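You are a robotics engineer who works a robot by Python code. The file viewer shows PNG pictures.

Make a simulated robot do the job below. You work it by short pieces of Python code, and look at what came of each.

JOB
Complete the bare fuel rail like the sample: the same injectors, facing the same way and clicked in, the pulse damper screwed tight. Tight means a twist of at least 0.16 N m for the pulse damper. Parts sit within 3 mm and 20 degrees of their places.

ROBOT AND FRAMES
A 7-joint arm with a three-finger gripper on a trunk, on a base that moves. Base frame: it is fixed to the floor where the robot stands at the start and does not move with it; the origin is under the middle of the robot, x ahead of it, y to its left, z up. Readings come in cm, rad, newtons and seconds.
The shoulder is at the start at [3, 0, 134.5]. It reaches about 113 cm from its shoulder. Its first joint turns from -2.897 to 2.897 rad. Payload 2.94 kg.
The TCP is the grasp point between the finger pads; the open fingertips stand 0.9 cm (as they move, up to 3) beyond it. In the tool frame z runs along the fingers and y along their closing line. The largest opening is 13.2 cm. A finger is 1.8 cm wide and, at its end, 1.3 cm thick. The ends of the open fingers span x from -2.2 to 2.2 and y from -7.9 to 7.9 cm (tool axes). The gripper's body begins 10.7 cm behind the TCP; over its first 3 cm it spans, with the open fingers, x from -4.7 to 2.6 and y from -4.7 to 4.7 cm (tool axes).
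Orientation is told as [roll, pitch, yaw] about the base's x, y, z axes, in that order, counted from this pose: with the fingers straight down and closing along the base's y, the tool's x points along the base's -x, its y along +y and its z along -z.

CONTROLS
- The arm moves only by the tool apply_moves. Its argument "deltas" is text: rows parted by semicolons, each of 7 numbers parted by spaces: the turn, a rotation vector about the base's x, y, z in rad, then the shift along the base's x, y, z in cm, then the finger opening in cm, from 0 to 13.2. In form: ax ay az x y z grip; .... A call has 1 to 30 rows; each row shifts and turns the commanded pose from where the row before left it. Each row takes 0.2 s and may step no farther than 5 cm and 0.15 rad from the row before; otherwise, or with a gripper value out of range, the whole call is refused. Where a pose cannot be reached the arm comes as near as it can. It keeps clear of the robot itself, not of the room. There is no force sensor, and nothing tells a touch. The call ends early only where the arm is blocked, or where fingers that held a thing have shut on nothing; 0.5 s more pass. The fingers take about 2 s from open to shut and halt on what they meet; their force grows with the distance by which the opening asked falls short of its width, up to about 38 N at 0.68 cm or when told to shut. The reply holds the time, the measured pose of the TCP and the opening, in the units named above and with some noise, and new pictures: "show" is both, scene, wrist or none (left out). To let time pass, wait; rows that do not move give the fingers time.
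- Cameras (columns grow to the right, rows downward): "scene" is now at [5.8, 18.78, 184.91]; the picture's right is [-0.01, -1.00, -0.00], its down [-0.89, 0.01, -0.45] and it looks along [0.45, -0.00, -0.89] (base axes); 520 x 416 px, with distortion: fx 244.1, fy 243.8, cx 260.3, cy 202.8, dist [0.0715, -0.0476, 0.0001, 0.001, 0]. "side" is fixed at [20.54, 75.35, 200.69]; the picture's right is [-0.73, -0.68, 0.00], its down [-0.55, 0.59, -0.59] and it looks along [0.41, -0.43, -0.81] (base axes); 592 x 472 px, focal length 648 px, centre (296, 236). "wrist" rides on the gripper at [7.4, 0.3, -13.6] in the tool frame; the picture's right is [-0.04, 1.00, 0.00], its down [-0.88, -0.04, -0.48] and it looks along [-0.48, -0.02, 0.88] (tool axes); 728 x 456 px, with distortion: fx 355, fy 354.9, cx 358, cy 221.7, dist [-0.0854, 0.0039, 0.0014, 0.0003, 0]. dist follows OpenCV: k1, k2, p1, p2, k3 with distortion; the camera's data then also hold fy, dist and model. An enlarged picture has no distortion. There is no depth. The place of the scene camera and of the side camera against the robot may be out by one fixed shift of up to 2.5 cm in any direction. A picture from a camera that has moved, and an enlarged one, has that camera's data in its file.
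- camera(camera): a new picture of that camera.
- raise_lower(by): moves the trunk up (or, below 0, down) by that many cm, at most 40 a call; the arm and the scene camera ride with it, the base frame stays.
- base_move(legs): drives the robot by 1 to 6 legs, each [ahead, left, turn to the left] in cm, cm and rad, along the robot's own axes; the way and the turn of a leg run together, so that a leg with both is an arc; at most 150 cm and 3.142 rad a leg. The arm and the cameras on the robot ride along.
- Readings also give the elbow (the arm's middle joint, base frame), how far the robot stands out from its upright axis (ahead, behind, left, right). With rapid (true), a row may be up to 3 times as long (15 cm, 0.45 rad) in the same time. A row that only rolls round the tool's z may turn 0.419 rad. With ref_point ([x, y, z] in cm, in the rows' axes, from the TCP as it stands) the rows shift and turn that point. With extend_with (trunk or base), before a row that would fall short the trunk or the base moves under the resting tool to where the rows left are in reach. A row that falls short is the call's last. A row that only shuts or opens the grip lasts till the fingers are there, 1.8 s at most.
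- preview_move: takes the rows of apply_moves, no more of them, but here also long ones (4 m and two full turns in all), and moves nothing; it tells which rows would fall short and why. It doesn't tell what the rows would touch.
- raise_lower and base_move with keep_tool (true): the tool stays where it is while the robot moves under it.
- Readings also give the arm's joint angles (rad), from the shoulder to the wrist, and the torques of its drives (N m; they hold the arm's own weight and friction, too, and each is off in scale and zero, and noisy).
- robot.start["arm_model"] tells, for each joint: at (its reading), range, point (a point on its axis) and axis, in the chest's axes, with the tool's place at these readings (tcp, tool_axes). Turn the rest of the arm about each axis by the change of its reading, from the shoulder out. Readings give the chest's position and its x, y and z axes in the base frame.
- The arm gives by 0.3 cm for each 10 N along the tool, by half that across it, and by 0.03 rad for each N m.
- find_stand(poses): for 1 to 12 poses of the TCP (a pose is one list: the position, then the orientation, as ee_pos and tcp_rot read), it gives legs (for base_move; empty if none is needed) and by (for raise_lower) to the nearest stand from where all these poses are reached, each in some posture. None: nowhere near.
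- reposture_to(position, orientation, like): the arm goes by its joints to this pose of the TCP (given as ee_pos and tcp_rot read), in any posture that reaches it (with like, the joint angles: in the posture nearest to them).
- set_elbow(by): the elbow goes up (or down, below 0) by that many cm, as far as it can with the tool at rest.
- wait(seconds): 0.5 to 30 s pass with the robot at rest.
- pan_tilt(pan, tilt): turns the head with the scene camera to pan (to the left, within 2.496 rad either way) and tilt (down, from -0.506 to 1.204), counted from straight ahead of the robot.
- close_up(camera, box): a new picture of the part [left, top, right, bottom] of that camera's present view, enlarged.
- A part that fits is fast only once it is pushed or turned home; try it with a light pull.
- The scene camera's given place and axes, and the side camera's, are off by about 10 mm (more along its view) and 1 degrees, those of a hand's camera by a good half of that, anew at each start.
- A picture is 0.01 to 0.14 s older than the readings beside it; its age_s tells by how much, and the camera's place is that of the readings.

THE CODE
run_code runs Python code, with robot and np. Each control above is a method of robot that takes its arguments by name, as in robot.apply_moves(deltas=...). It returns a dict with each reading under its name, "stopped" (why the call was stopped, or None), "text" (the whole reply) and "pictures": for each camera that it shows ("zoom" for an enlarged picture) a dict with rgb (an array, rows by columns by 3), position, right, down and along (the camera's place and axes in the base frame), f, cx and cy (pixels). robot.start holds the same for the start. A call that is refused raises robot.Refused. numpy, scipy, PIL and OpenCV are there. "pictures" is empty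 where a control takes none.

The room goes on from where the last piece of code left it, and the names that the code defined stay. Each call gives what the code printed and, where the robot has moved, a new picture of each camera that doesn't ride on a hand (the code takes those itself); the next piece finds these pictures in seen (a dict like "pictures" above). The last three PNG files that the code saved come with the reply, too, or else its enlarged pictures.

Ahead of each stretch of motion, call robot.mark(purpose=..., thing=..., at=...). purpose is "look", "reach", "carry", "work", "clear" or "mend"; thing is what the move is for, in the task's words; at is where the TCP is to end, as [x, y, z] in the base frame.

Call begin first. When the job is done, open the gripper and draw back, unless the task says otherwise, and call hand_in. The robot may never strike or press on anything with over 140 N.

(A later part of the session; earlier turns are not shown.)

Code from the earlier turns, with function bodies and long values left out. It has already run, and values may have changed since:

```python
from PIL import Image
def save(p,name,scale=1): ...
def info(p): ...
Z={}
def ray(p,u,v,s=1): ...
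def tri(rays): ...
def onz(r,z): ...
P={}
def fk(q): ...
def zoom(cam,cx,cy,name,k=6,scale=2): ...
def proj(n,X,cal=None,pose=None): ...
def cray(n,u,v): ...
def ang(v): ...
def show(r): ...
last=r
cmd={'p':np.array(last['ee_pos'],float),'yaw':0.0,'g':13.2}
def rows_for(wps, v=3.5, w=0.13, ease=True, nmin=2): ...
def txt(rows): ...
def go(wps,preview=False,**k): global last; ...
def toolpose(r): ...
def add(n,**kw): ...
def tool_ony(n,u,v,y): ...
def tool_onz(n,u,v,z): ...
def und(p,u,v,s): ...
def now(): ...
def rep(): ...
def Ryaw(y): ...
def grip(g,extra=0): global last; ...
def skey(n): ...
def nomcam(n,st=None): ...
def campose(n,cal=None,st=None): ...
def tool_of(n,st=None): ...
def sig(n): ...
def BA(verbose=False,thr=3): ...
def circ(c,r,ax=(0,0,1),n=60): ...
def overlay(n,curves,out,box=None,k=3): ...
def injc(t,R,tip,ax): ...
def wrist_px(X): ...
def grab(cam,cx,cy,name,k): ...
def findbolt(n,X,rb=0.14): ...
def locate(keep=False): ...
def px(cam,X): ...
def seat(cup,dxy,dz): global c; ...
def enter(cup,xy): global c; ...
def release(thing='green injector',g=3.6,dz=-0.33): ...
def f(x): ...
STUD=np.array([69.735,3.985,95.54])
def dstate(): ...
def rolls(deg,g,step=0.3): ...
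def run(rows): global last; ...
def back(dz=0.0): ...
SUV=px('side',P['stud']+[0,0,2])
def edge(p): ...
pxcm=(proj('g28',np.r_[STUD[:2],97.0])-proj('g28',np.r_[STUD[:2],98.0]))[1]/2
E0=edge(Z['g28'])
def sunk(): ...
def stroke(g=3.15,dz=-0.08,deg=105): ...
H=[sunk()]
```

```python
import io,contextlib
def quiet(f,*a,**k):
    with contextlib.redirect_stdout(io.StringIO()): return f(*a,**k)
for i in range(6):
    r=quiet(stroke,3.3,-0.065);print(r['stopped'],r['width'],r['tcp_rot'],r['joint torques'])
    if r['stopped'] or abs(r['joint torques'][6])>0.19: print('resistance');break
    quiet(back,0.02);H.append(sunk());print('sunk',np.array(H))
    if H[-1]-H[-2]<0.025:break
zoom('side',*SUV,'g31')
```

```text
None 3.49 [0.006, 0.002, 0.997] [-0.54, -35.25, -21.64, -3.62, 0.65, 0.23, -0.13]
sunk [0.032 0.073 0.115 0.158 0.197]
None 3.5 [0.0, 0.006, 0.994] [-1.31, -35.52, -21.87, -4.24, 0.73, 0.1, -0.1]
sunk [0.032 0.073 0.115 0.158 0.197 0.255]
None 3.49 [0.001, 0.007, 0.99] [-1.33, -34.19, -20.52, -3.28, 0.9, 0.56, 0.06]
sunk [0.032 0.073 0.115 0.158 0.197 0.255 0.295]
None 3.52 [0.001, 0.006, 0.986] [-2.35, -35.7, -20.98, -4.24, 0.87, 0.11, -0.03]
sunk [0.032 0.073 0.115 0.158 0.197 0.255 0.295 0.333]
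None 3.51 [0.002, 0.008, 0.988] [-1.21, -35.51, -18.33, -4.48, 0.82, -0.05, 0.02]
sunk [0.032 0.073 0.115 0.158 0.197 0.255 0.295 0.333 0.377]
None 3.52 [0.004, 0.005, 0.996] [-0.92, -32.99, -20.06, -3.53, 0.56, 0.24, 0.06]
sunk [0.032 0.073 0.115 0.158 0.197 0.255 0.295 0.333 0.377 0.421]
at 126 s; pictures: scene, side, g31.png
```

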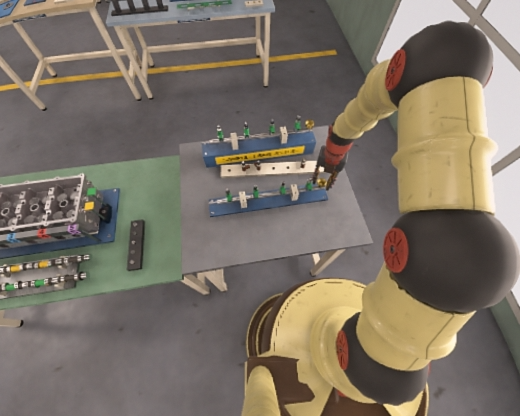

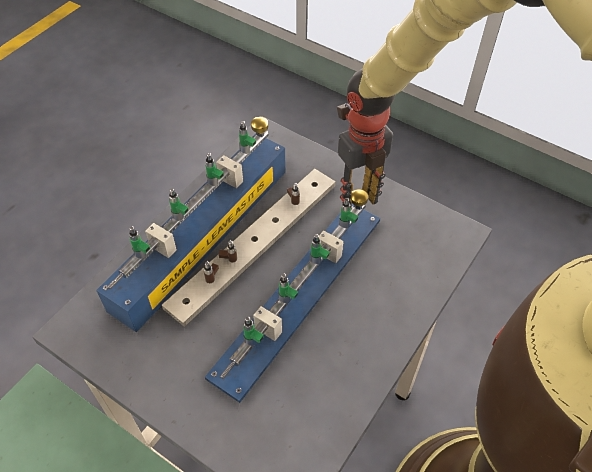

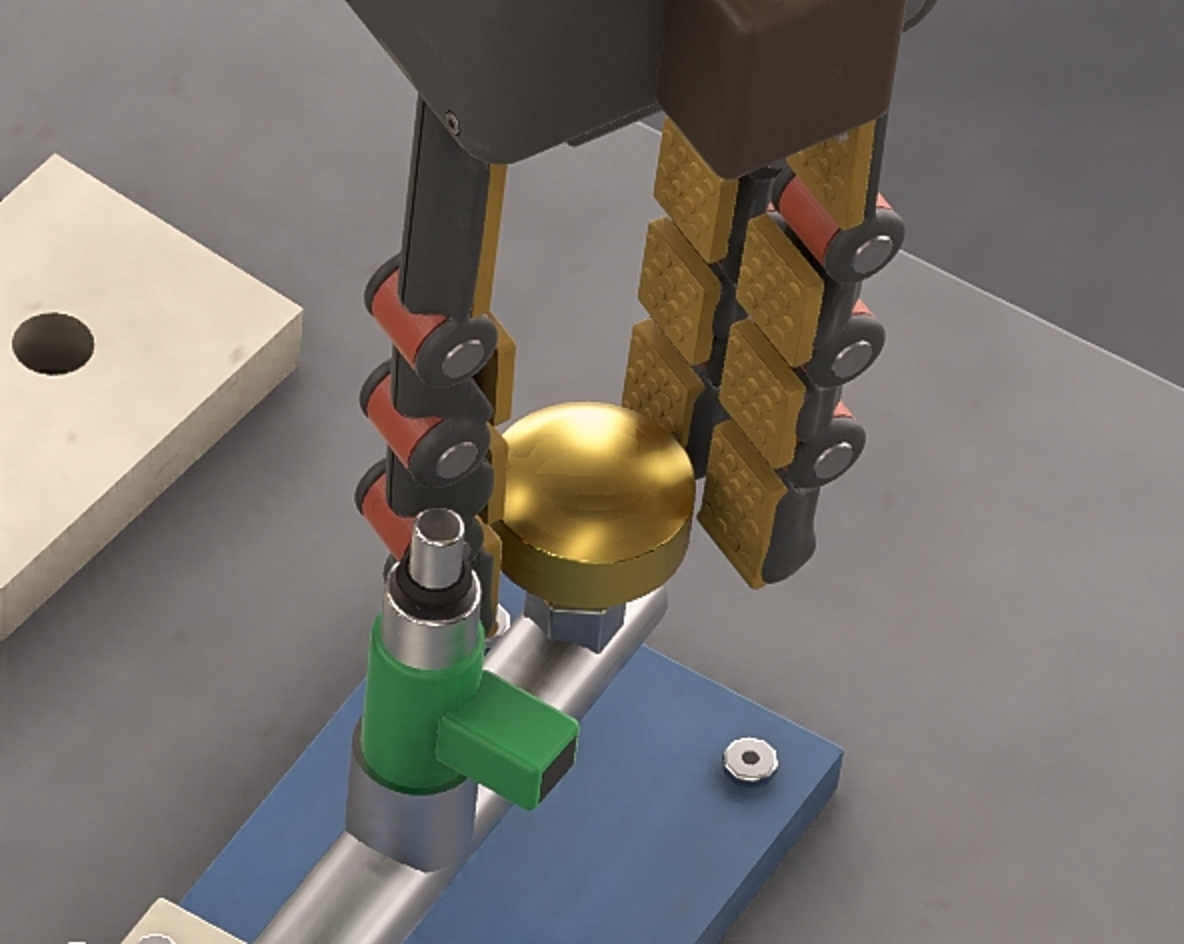

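```python
def tq(n=3):
    v=[robot.wait(seconds=0.5)['joint torques'][6] for i in range(n)];return v
def careful(g=3.3,parts=3):
    for j in range(parts):
        d=105/parts
        rows=([[0,0,0,0,0,0,g],[0,0,-0.12,0,0,-0.04,g]]+rolls(-d+np.degrees(0.12),g,0.26)) if j==0 else rolls(-d,g,0.26)
        r=quiet(run,rows);T=r['joint torques'][6];print(round(cmd['yaw']),r['stopped'],r['width'],r['tcp_rot'],r['joint torques'])
        if r['stopped']: return True
        if abs(T)>0.14:
            v=tq(2);print('  again',v)
            if abs(np.mean(v+[T]))>0.14: return True
    return False
for i in range(5):
    if careful(parts=2 if i<2 else 3): print('resistance');break
    quiet(back,0.02);H.append(sunk());print('sunk',np.array(H[-5:]))
    if H[-1]-H[-2]<0.025:break
zoom('side',*SUV,'g31')
```

```text
109 None 3.48 [0.002, -0.001, 1.902] [-2.31, -35.39, -21.62, -4.39, 0.7, 0.08, -0.07]
57 None 3.48 [-0.002, 0.008, 0.989] [-1.08, -35.29, -21.26, -5.13, 0.91, 0.13, 0.02]
sunk [0.295 0.333 0.377 0.421 0.475]
109 None 3.54 [0.005, 0.004, 1.913] [-1.84, -34.09, -19.83, -3.8, 0.75, 0.19, 0.07]
57 None 3.49 [0.001, 0.008, 0.996] [-1.44, -35.04, -20.78, -3.31, 0.95, 0.38, -0.02]
sunk [0.333 0.377 0.421 0.475 0.517]
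127 None 3.52 [0.003, 0.0, 2.213] [-0.83, -35.58, -20.6, -3.26, 0.74, 0.09, -0.06]
92 None 3.52 [0.003, 0.001, 1.601] [-0.78, -35.26, -21.53, -4.46, 0.54, 0.41, -0.07]
57 None 3.52 [0.004, 0.006, 0.991] [-1.1, -35.08, -21.08, -3.69, 0.56, 0.39, 0.03]
sunk [0.377 0.421 0.475 0.517 0.554]
127 None 3.53 [0.004, 0.002, 2.21] [-0.02, -34.86, -21.06, -4.42, 0.43, 0.28, 0.11]
92 None 3.49 [0.001, 0.003, 1.603] [-1.15, -36.18, -21.46, -4.05, 0.6, 0.1, 0.09]
57 None 3.49 [0.004, 0.001, 0.998] [-0.64, -33.99, -20.88, -4.3, 0.64, 0.11, -0.02]
sunk [0.421 0.475 0.517 0.554 0.58 ]
127 None 3.51 [0.001, 0.007, 2.214] [-1.44, -33.89, -20.72, -4.2, 0.78, 0.16, 0.05]
92 None 3.51 [0.002, 0.004, 1.606] [-0.61, -35.35, -20.67, -4.02, 0.66, 0.05, -0.05]
57 None 3.51 [0.003, 0.006, 0.988] [-1.4, -35.1, -19.16, -4.54, 0.73, -0.02, 0.14]
sunk [0.475 0.517 0.554 0.58  0.58 ]
at 156 s; pictures: scene, side, g31.png
```

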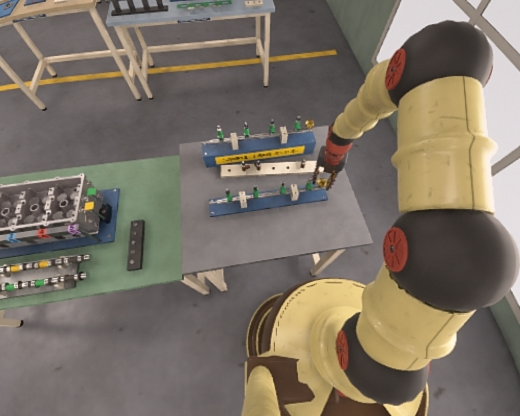

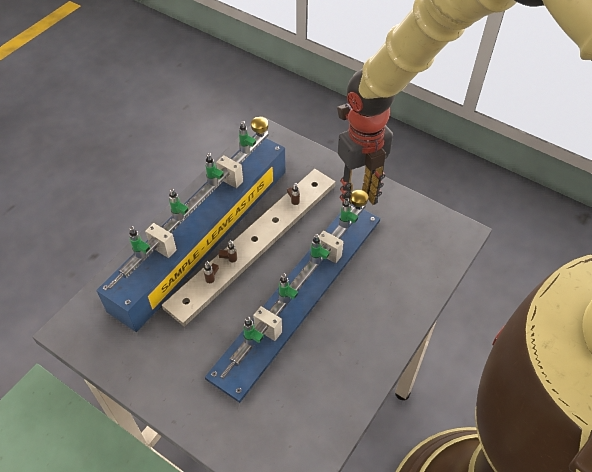

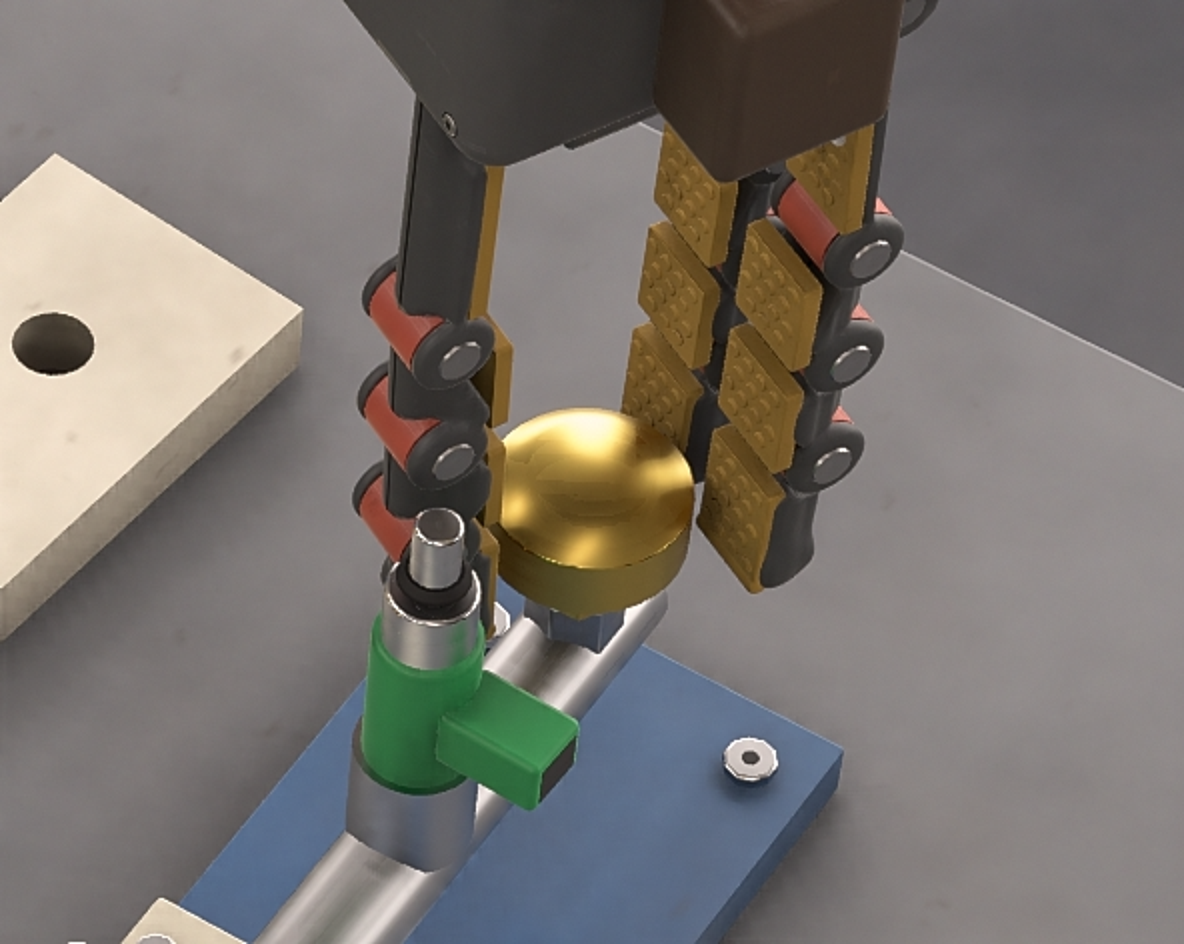

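```python
def hexcrop(names,out):
    ims=[Image.fromarray(Z[n]['rgb'][270:335,245:345]).resize((600,390),Image.BICUBIC) for n in names]
    W=Image.new('RGB',(1200,390*((len(ims)+1)//2)))
    for i,im in enumerate(ims): W.paste(im,(600*(i%2),390*(i//2)))
    W.save(out)
grab('side',*SUV,'h0',6)
robot.mark(purpose='work',thing='pulse damper',at=[69.75,4.0,98.4])
r=run([[0,0,0,0,0,0,2.95]]);print('zero',r['joint torques'][6],tq(3))
r=run(rolls(-12,2.95,0.08));print(tq(4))
grab('side',*SUV,'h1',6);hexcrop(['h0','h1'],'hex.png')
```

```text
cmd {'p': array([69.735,  4.055, 98.365]), 'yaw': np.float64(161.98854084409743), 'g': np.float64(2.95)}
{'stopped': None, 'time_s': 157.9, 'ee_pos': [69.72, 4.05, 98.3], 'tcp_rot': [0.003, -0.003, 2.824], 'width': 3.51, 'joint angles': [0.105, 0.506, 0.613, 1.541, -0.003, 0.48, -2.925], 'joint torques': [-1.49, -36.31, -21.55, -4.0, 0.55, 0.19, 0.01], 'chest position': [11.71, 9.76, 134.45], 'robot x, y, heading': [11.16, 9.87, -0.001]}
zero 0.01 [-0.09, 0.03, 0.08]
cmd {'p': array([69.735,  4.055, 98.365]), 'yaw': np.float64(149.990804614058), 'g': np.float64(2.95)}
{'stopped': None, 'time_s': 160.5, 'ee_pos': [69.73, 4.03, 98.31], 'tcp_rot': [0.004, -0.003, 2.619], 'width': 3.51, 'joint angles': [0.105, 0.506, 0.613, 1.541, -0.002, 0.48, -2.723], 'joint torques': [-0.29, -35.45, -21.45, -4.2, 0.68, 0.19, 0.3], 'chest position': [11.71, 9.76, 134.45], 'robot x, y, heading': [11.17, 9.87, -0.001]}
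[0.17, 0.18, 0.17, 0.14]
at 162 s; pictures: scene, side, hex.png
```

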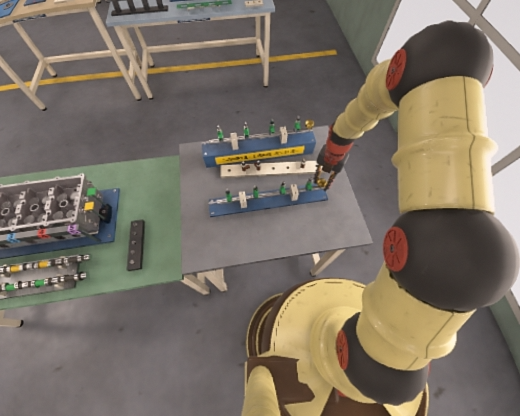

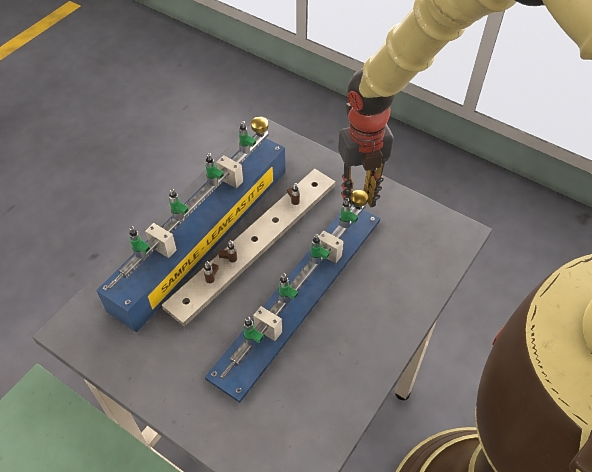

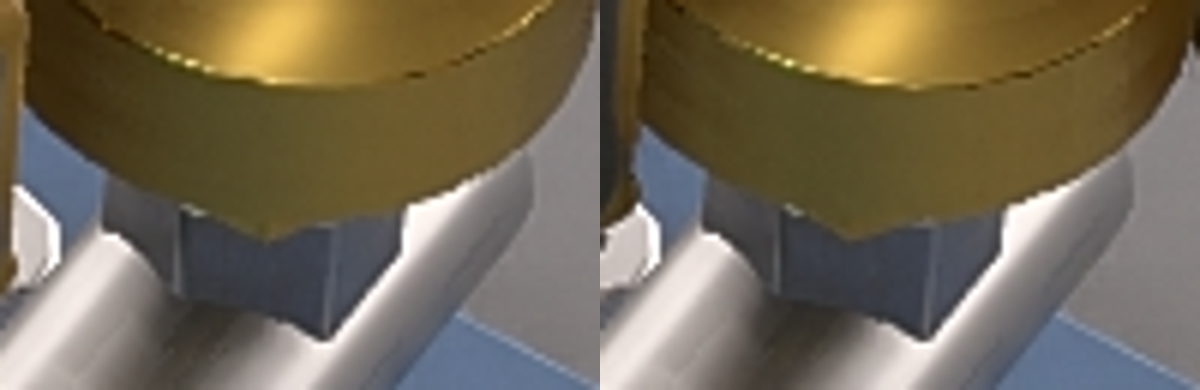

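```python
r=run([[0,0,0,0,0,0,0]]+rolls(-20,0,0.08));v=tq(5);print(v,np.mean(v+[r['joint torques'][6]]))
grab('side',*SUV,'h2',6);hexcrop(['h0','h1','h2'],'hex.png')
```

```text
cmd {'p': array([69.735,  4.055, 98.365]), 'yaw': np.float64(129.99457756399227), 'g': np.float64(0.0)}
{'stopped': None, 'time_s': 164.1, 'ee_pos': [69.72, 4.02, 98.35], 'tcp_rot': [0.006, 0.001, 2.281], 'width': 3.51, 'joint angles': [0.103, 0.504, 0.614, 1.541, -0.009, 0.48, -2.375], 'joint torques': [0.05, -35.33, -20.81, -4.39, 0.9, 0.32, 0.45], 'chest position': [11.71, 9.73, 134.45], 'robot x, y, heading': [11.16, 9.87, -0.001]}
[0.31, 0.29, 0.22, 0.13, 0.17] 0.26166666666666666
at 167 s; pictures: scene, side, hex.png
```

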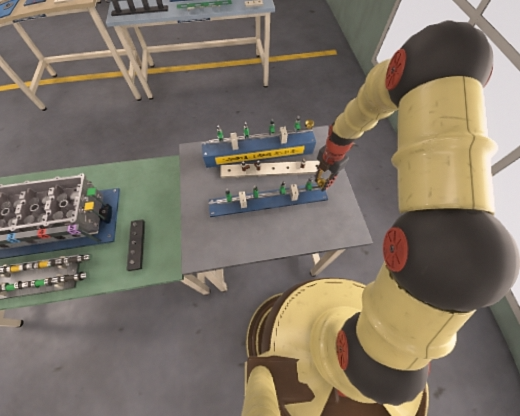

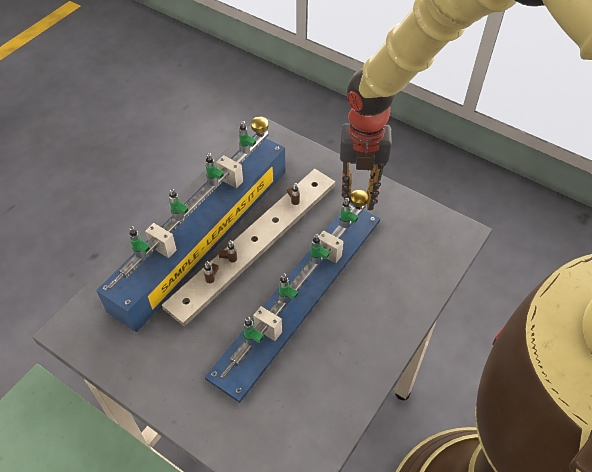

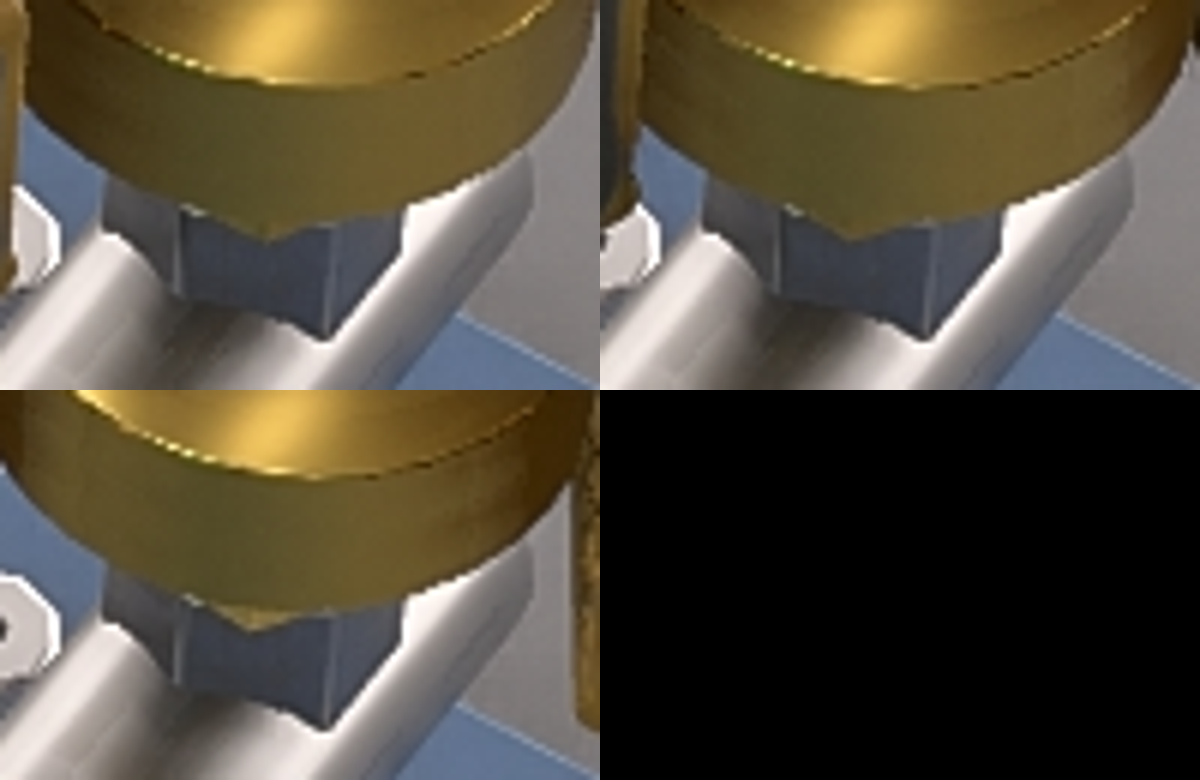

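```python
c=cmd['p'].copy();y=cmd['yaw']
robot.mark(purpose='clear',thing='pulse damper',at=[64,-3,116])
r=run([[0,0,0,0,0,0,4.8]]);assert r['width']>4.4
go([([c[0],c[1],106],y,4.8),([68,2,111],y,7),([64,-3,116],y,9)],v=3.2)
print('sunk',sunk())
zoom('side',240,245,'f1',k=1.9);zoom('side',335,225,'f2',k=6);zoom('side',268,310,'f3',k=6)
for n,ks in [('f2',['cup3','cup4']),('f3',['cup1','cup2'])]:
    for k in ks:print(k,proj(n,P[k]+[0,0,5.71]))
for k in ['S1','S3','S4','i2','i3','i6']:print(k,proj('f1',P[k]))
```

```text
cmd {'p': array([69.735,  4.055, 98.365]), 'yaw': np.float64(129.99457756399227), 'g': np.float64(4.8)}
{'stopped': None, 'time_s': 167.5, 'ee_pos': [69.79, 4.18, 98.4], 'tcp_rot': [0.008, 0.002, 2.268], 'width': 4.84, 'joint angles': [0.101, 0.506, 0.614, 1.539, -0.01, 0.482, -2.36], 'joint torques': [-0.82, -34.69, -20.42, -3.54, 0.41, 0.21, -0.06], 'chest position': [11.7, 9.81, 134.45], 'robot x, y, heading': [11.16, 9.87, -0.001]}
cmd {'p': array([ 64.,  -3., 116.]), 'yaw': np.float64(129.99457756399227), 'g': 9}
{'stopped': None, 'time_s': 169.6, 'ee_pos': [64.03, -3.09, 116.06], 'tcp_rot': [-0.001, -0.002, 2.267], 'width': 8.99, 'joint angles': [0.257, 0.161, 0.524, 1.738, 0.005, 0.717, -2.527], 'joint torques': [-0.25, -27.74, -21.05, -6.11, 0.32, 0.26, 0.0], 'chest position': [11.55, 9.8, 134.6], 'robot x, y, heading': [11.17, 9.87, -0.001]}
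sunk 0.5801087532333328
cup3 [371.78  603.232]
cup4 [734.401 168.038]
cup1 [351.707 578.589]
cup2 [782.508  57.33 ]
S1 [180.993 408.336]
S3 [473.719 129.137]
S4 [602.554   6.58 ]
i2 [466.566 542.492]
i3 [556.863 461.931]
i6 [803.167 242.855]
at 170 s; pictures: scene, side, f1.png, f2.png, f3.png
```

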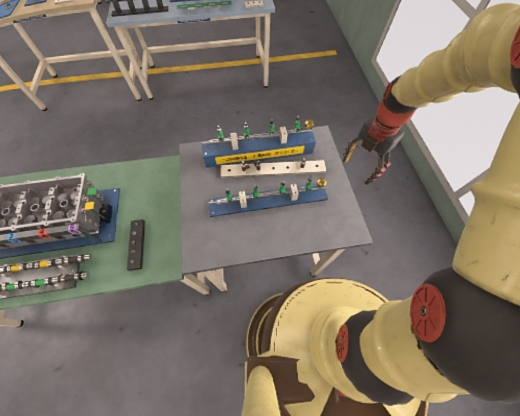

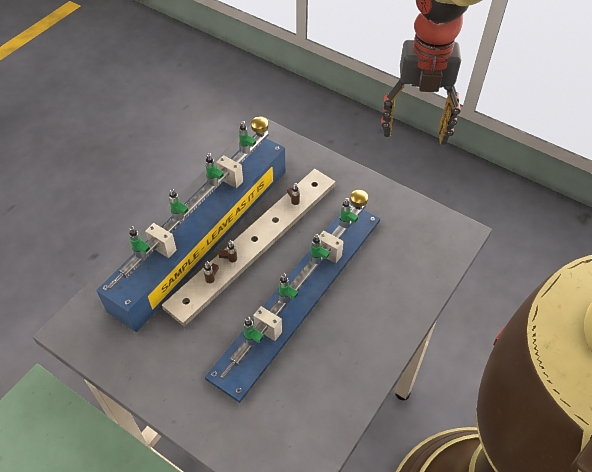

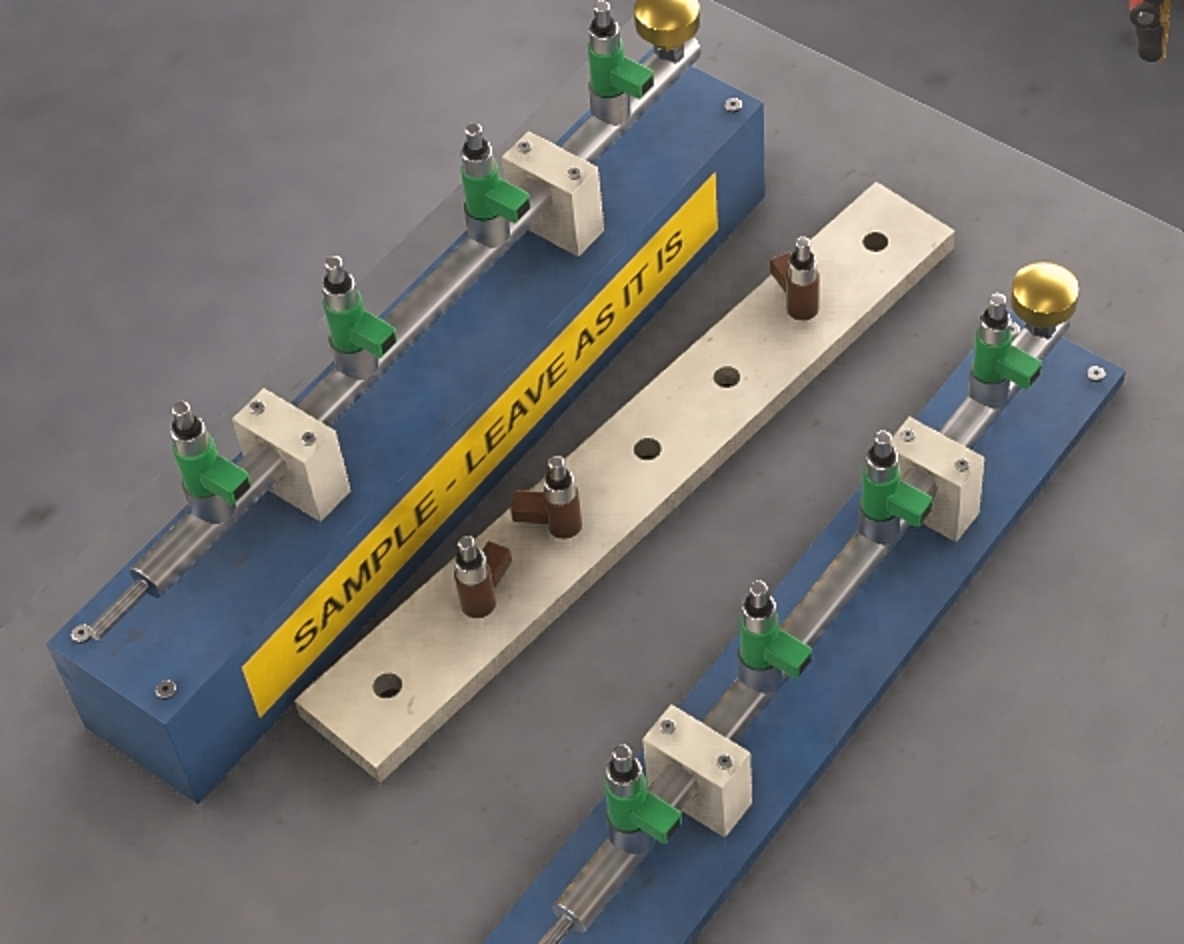

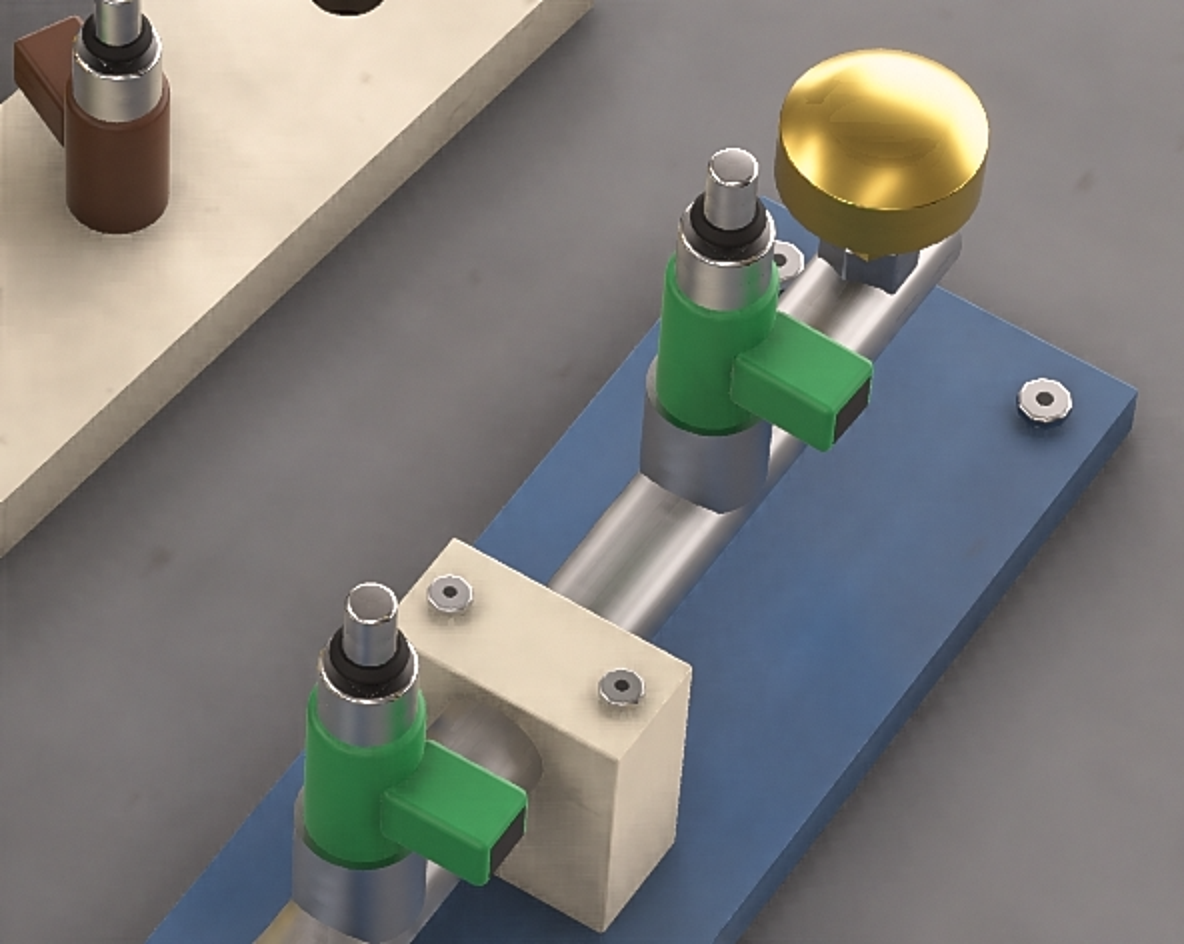

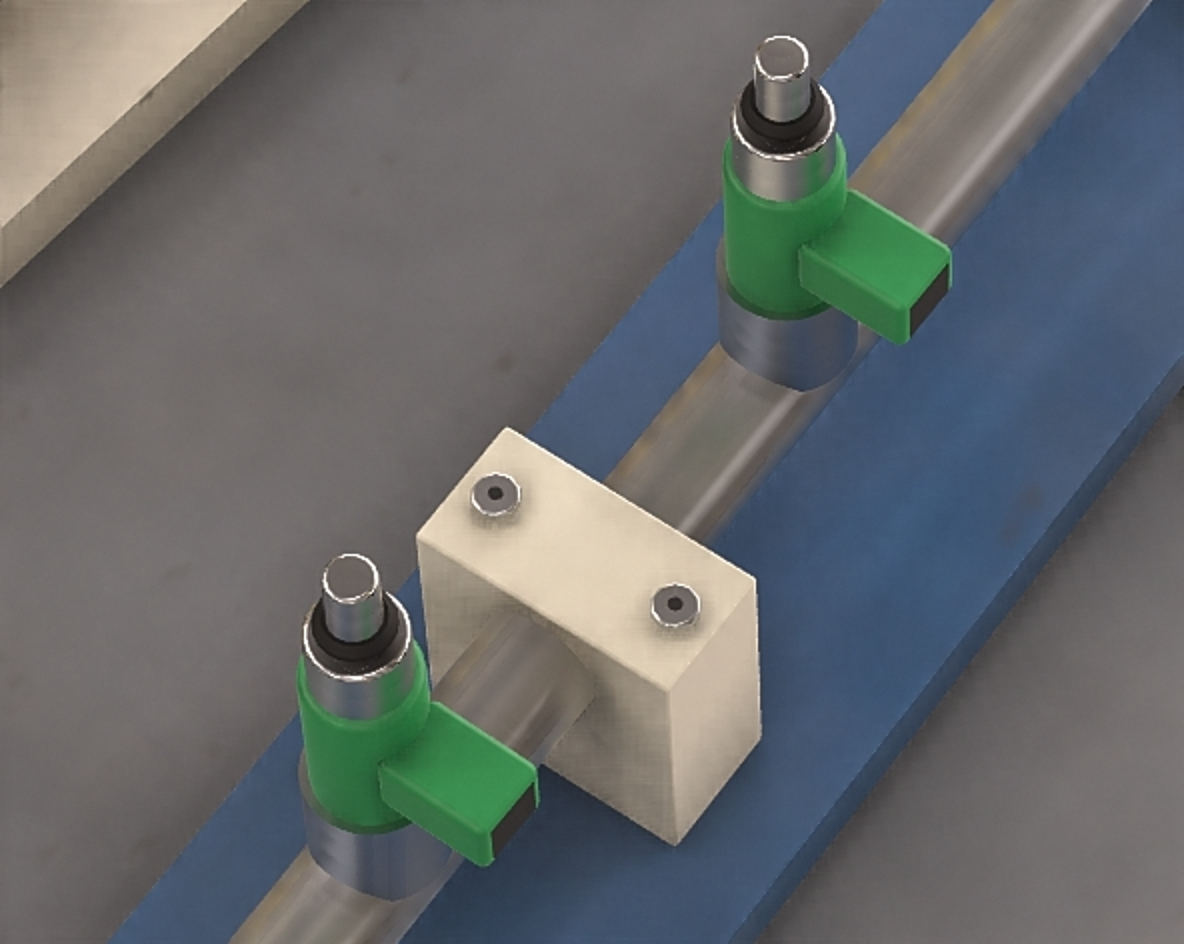

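Request:
hand_in()

```text
Handed in.
```

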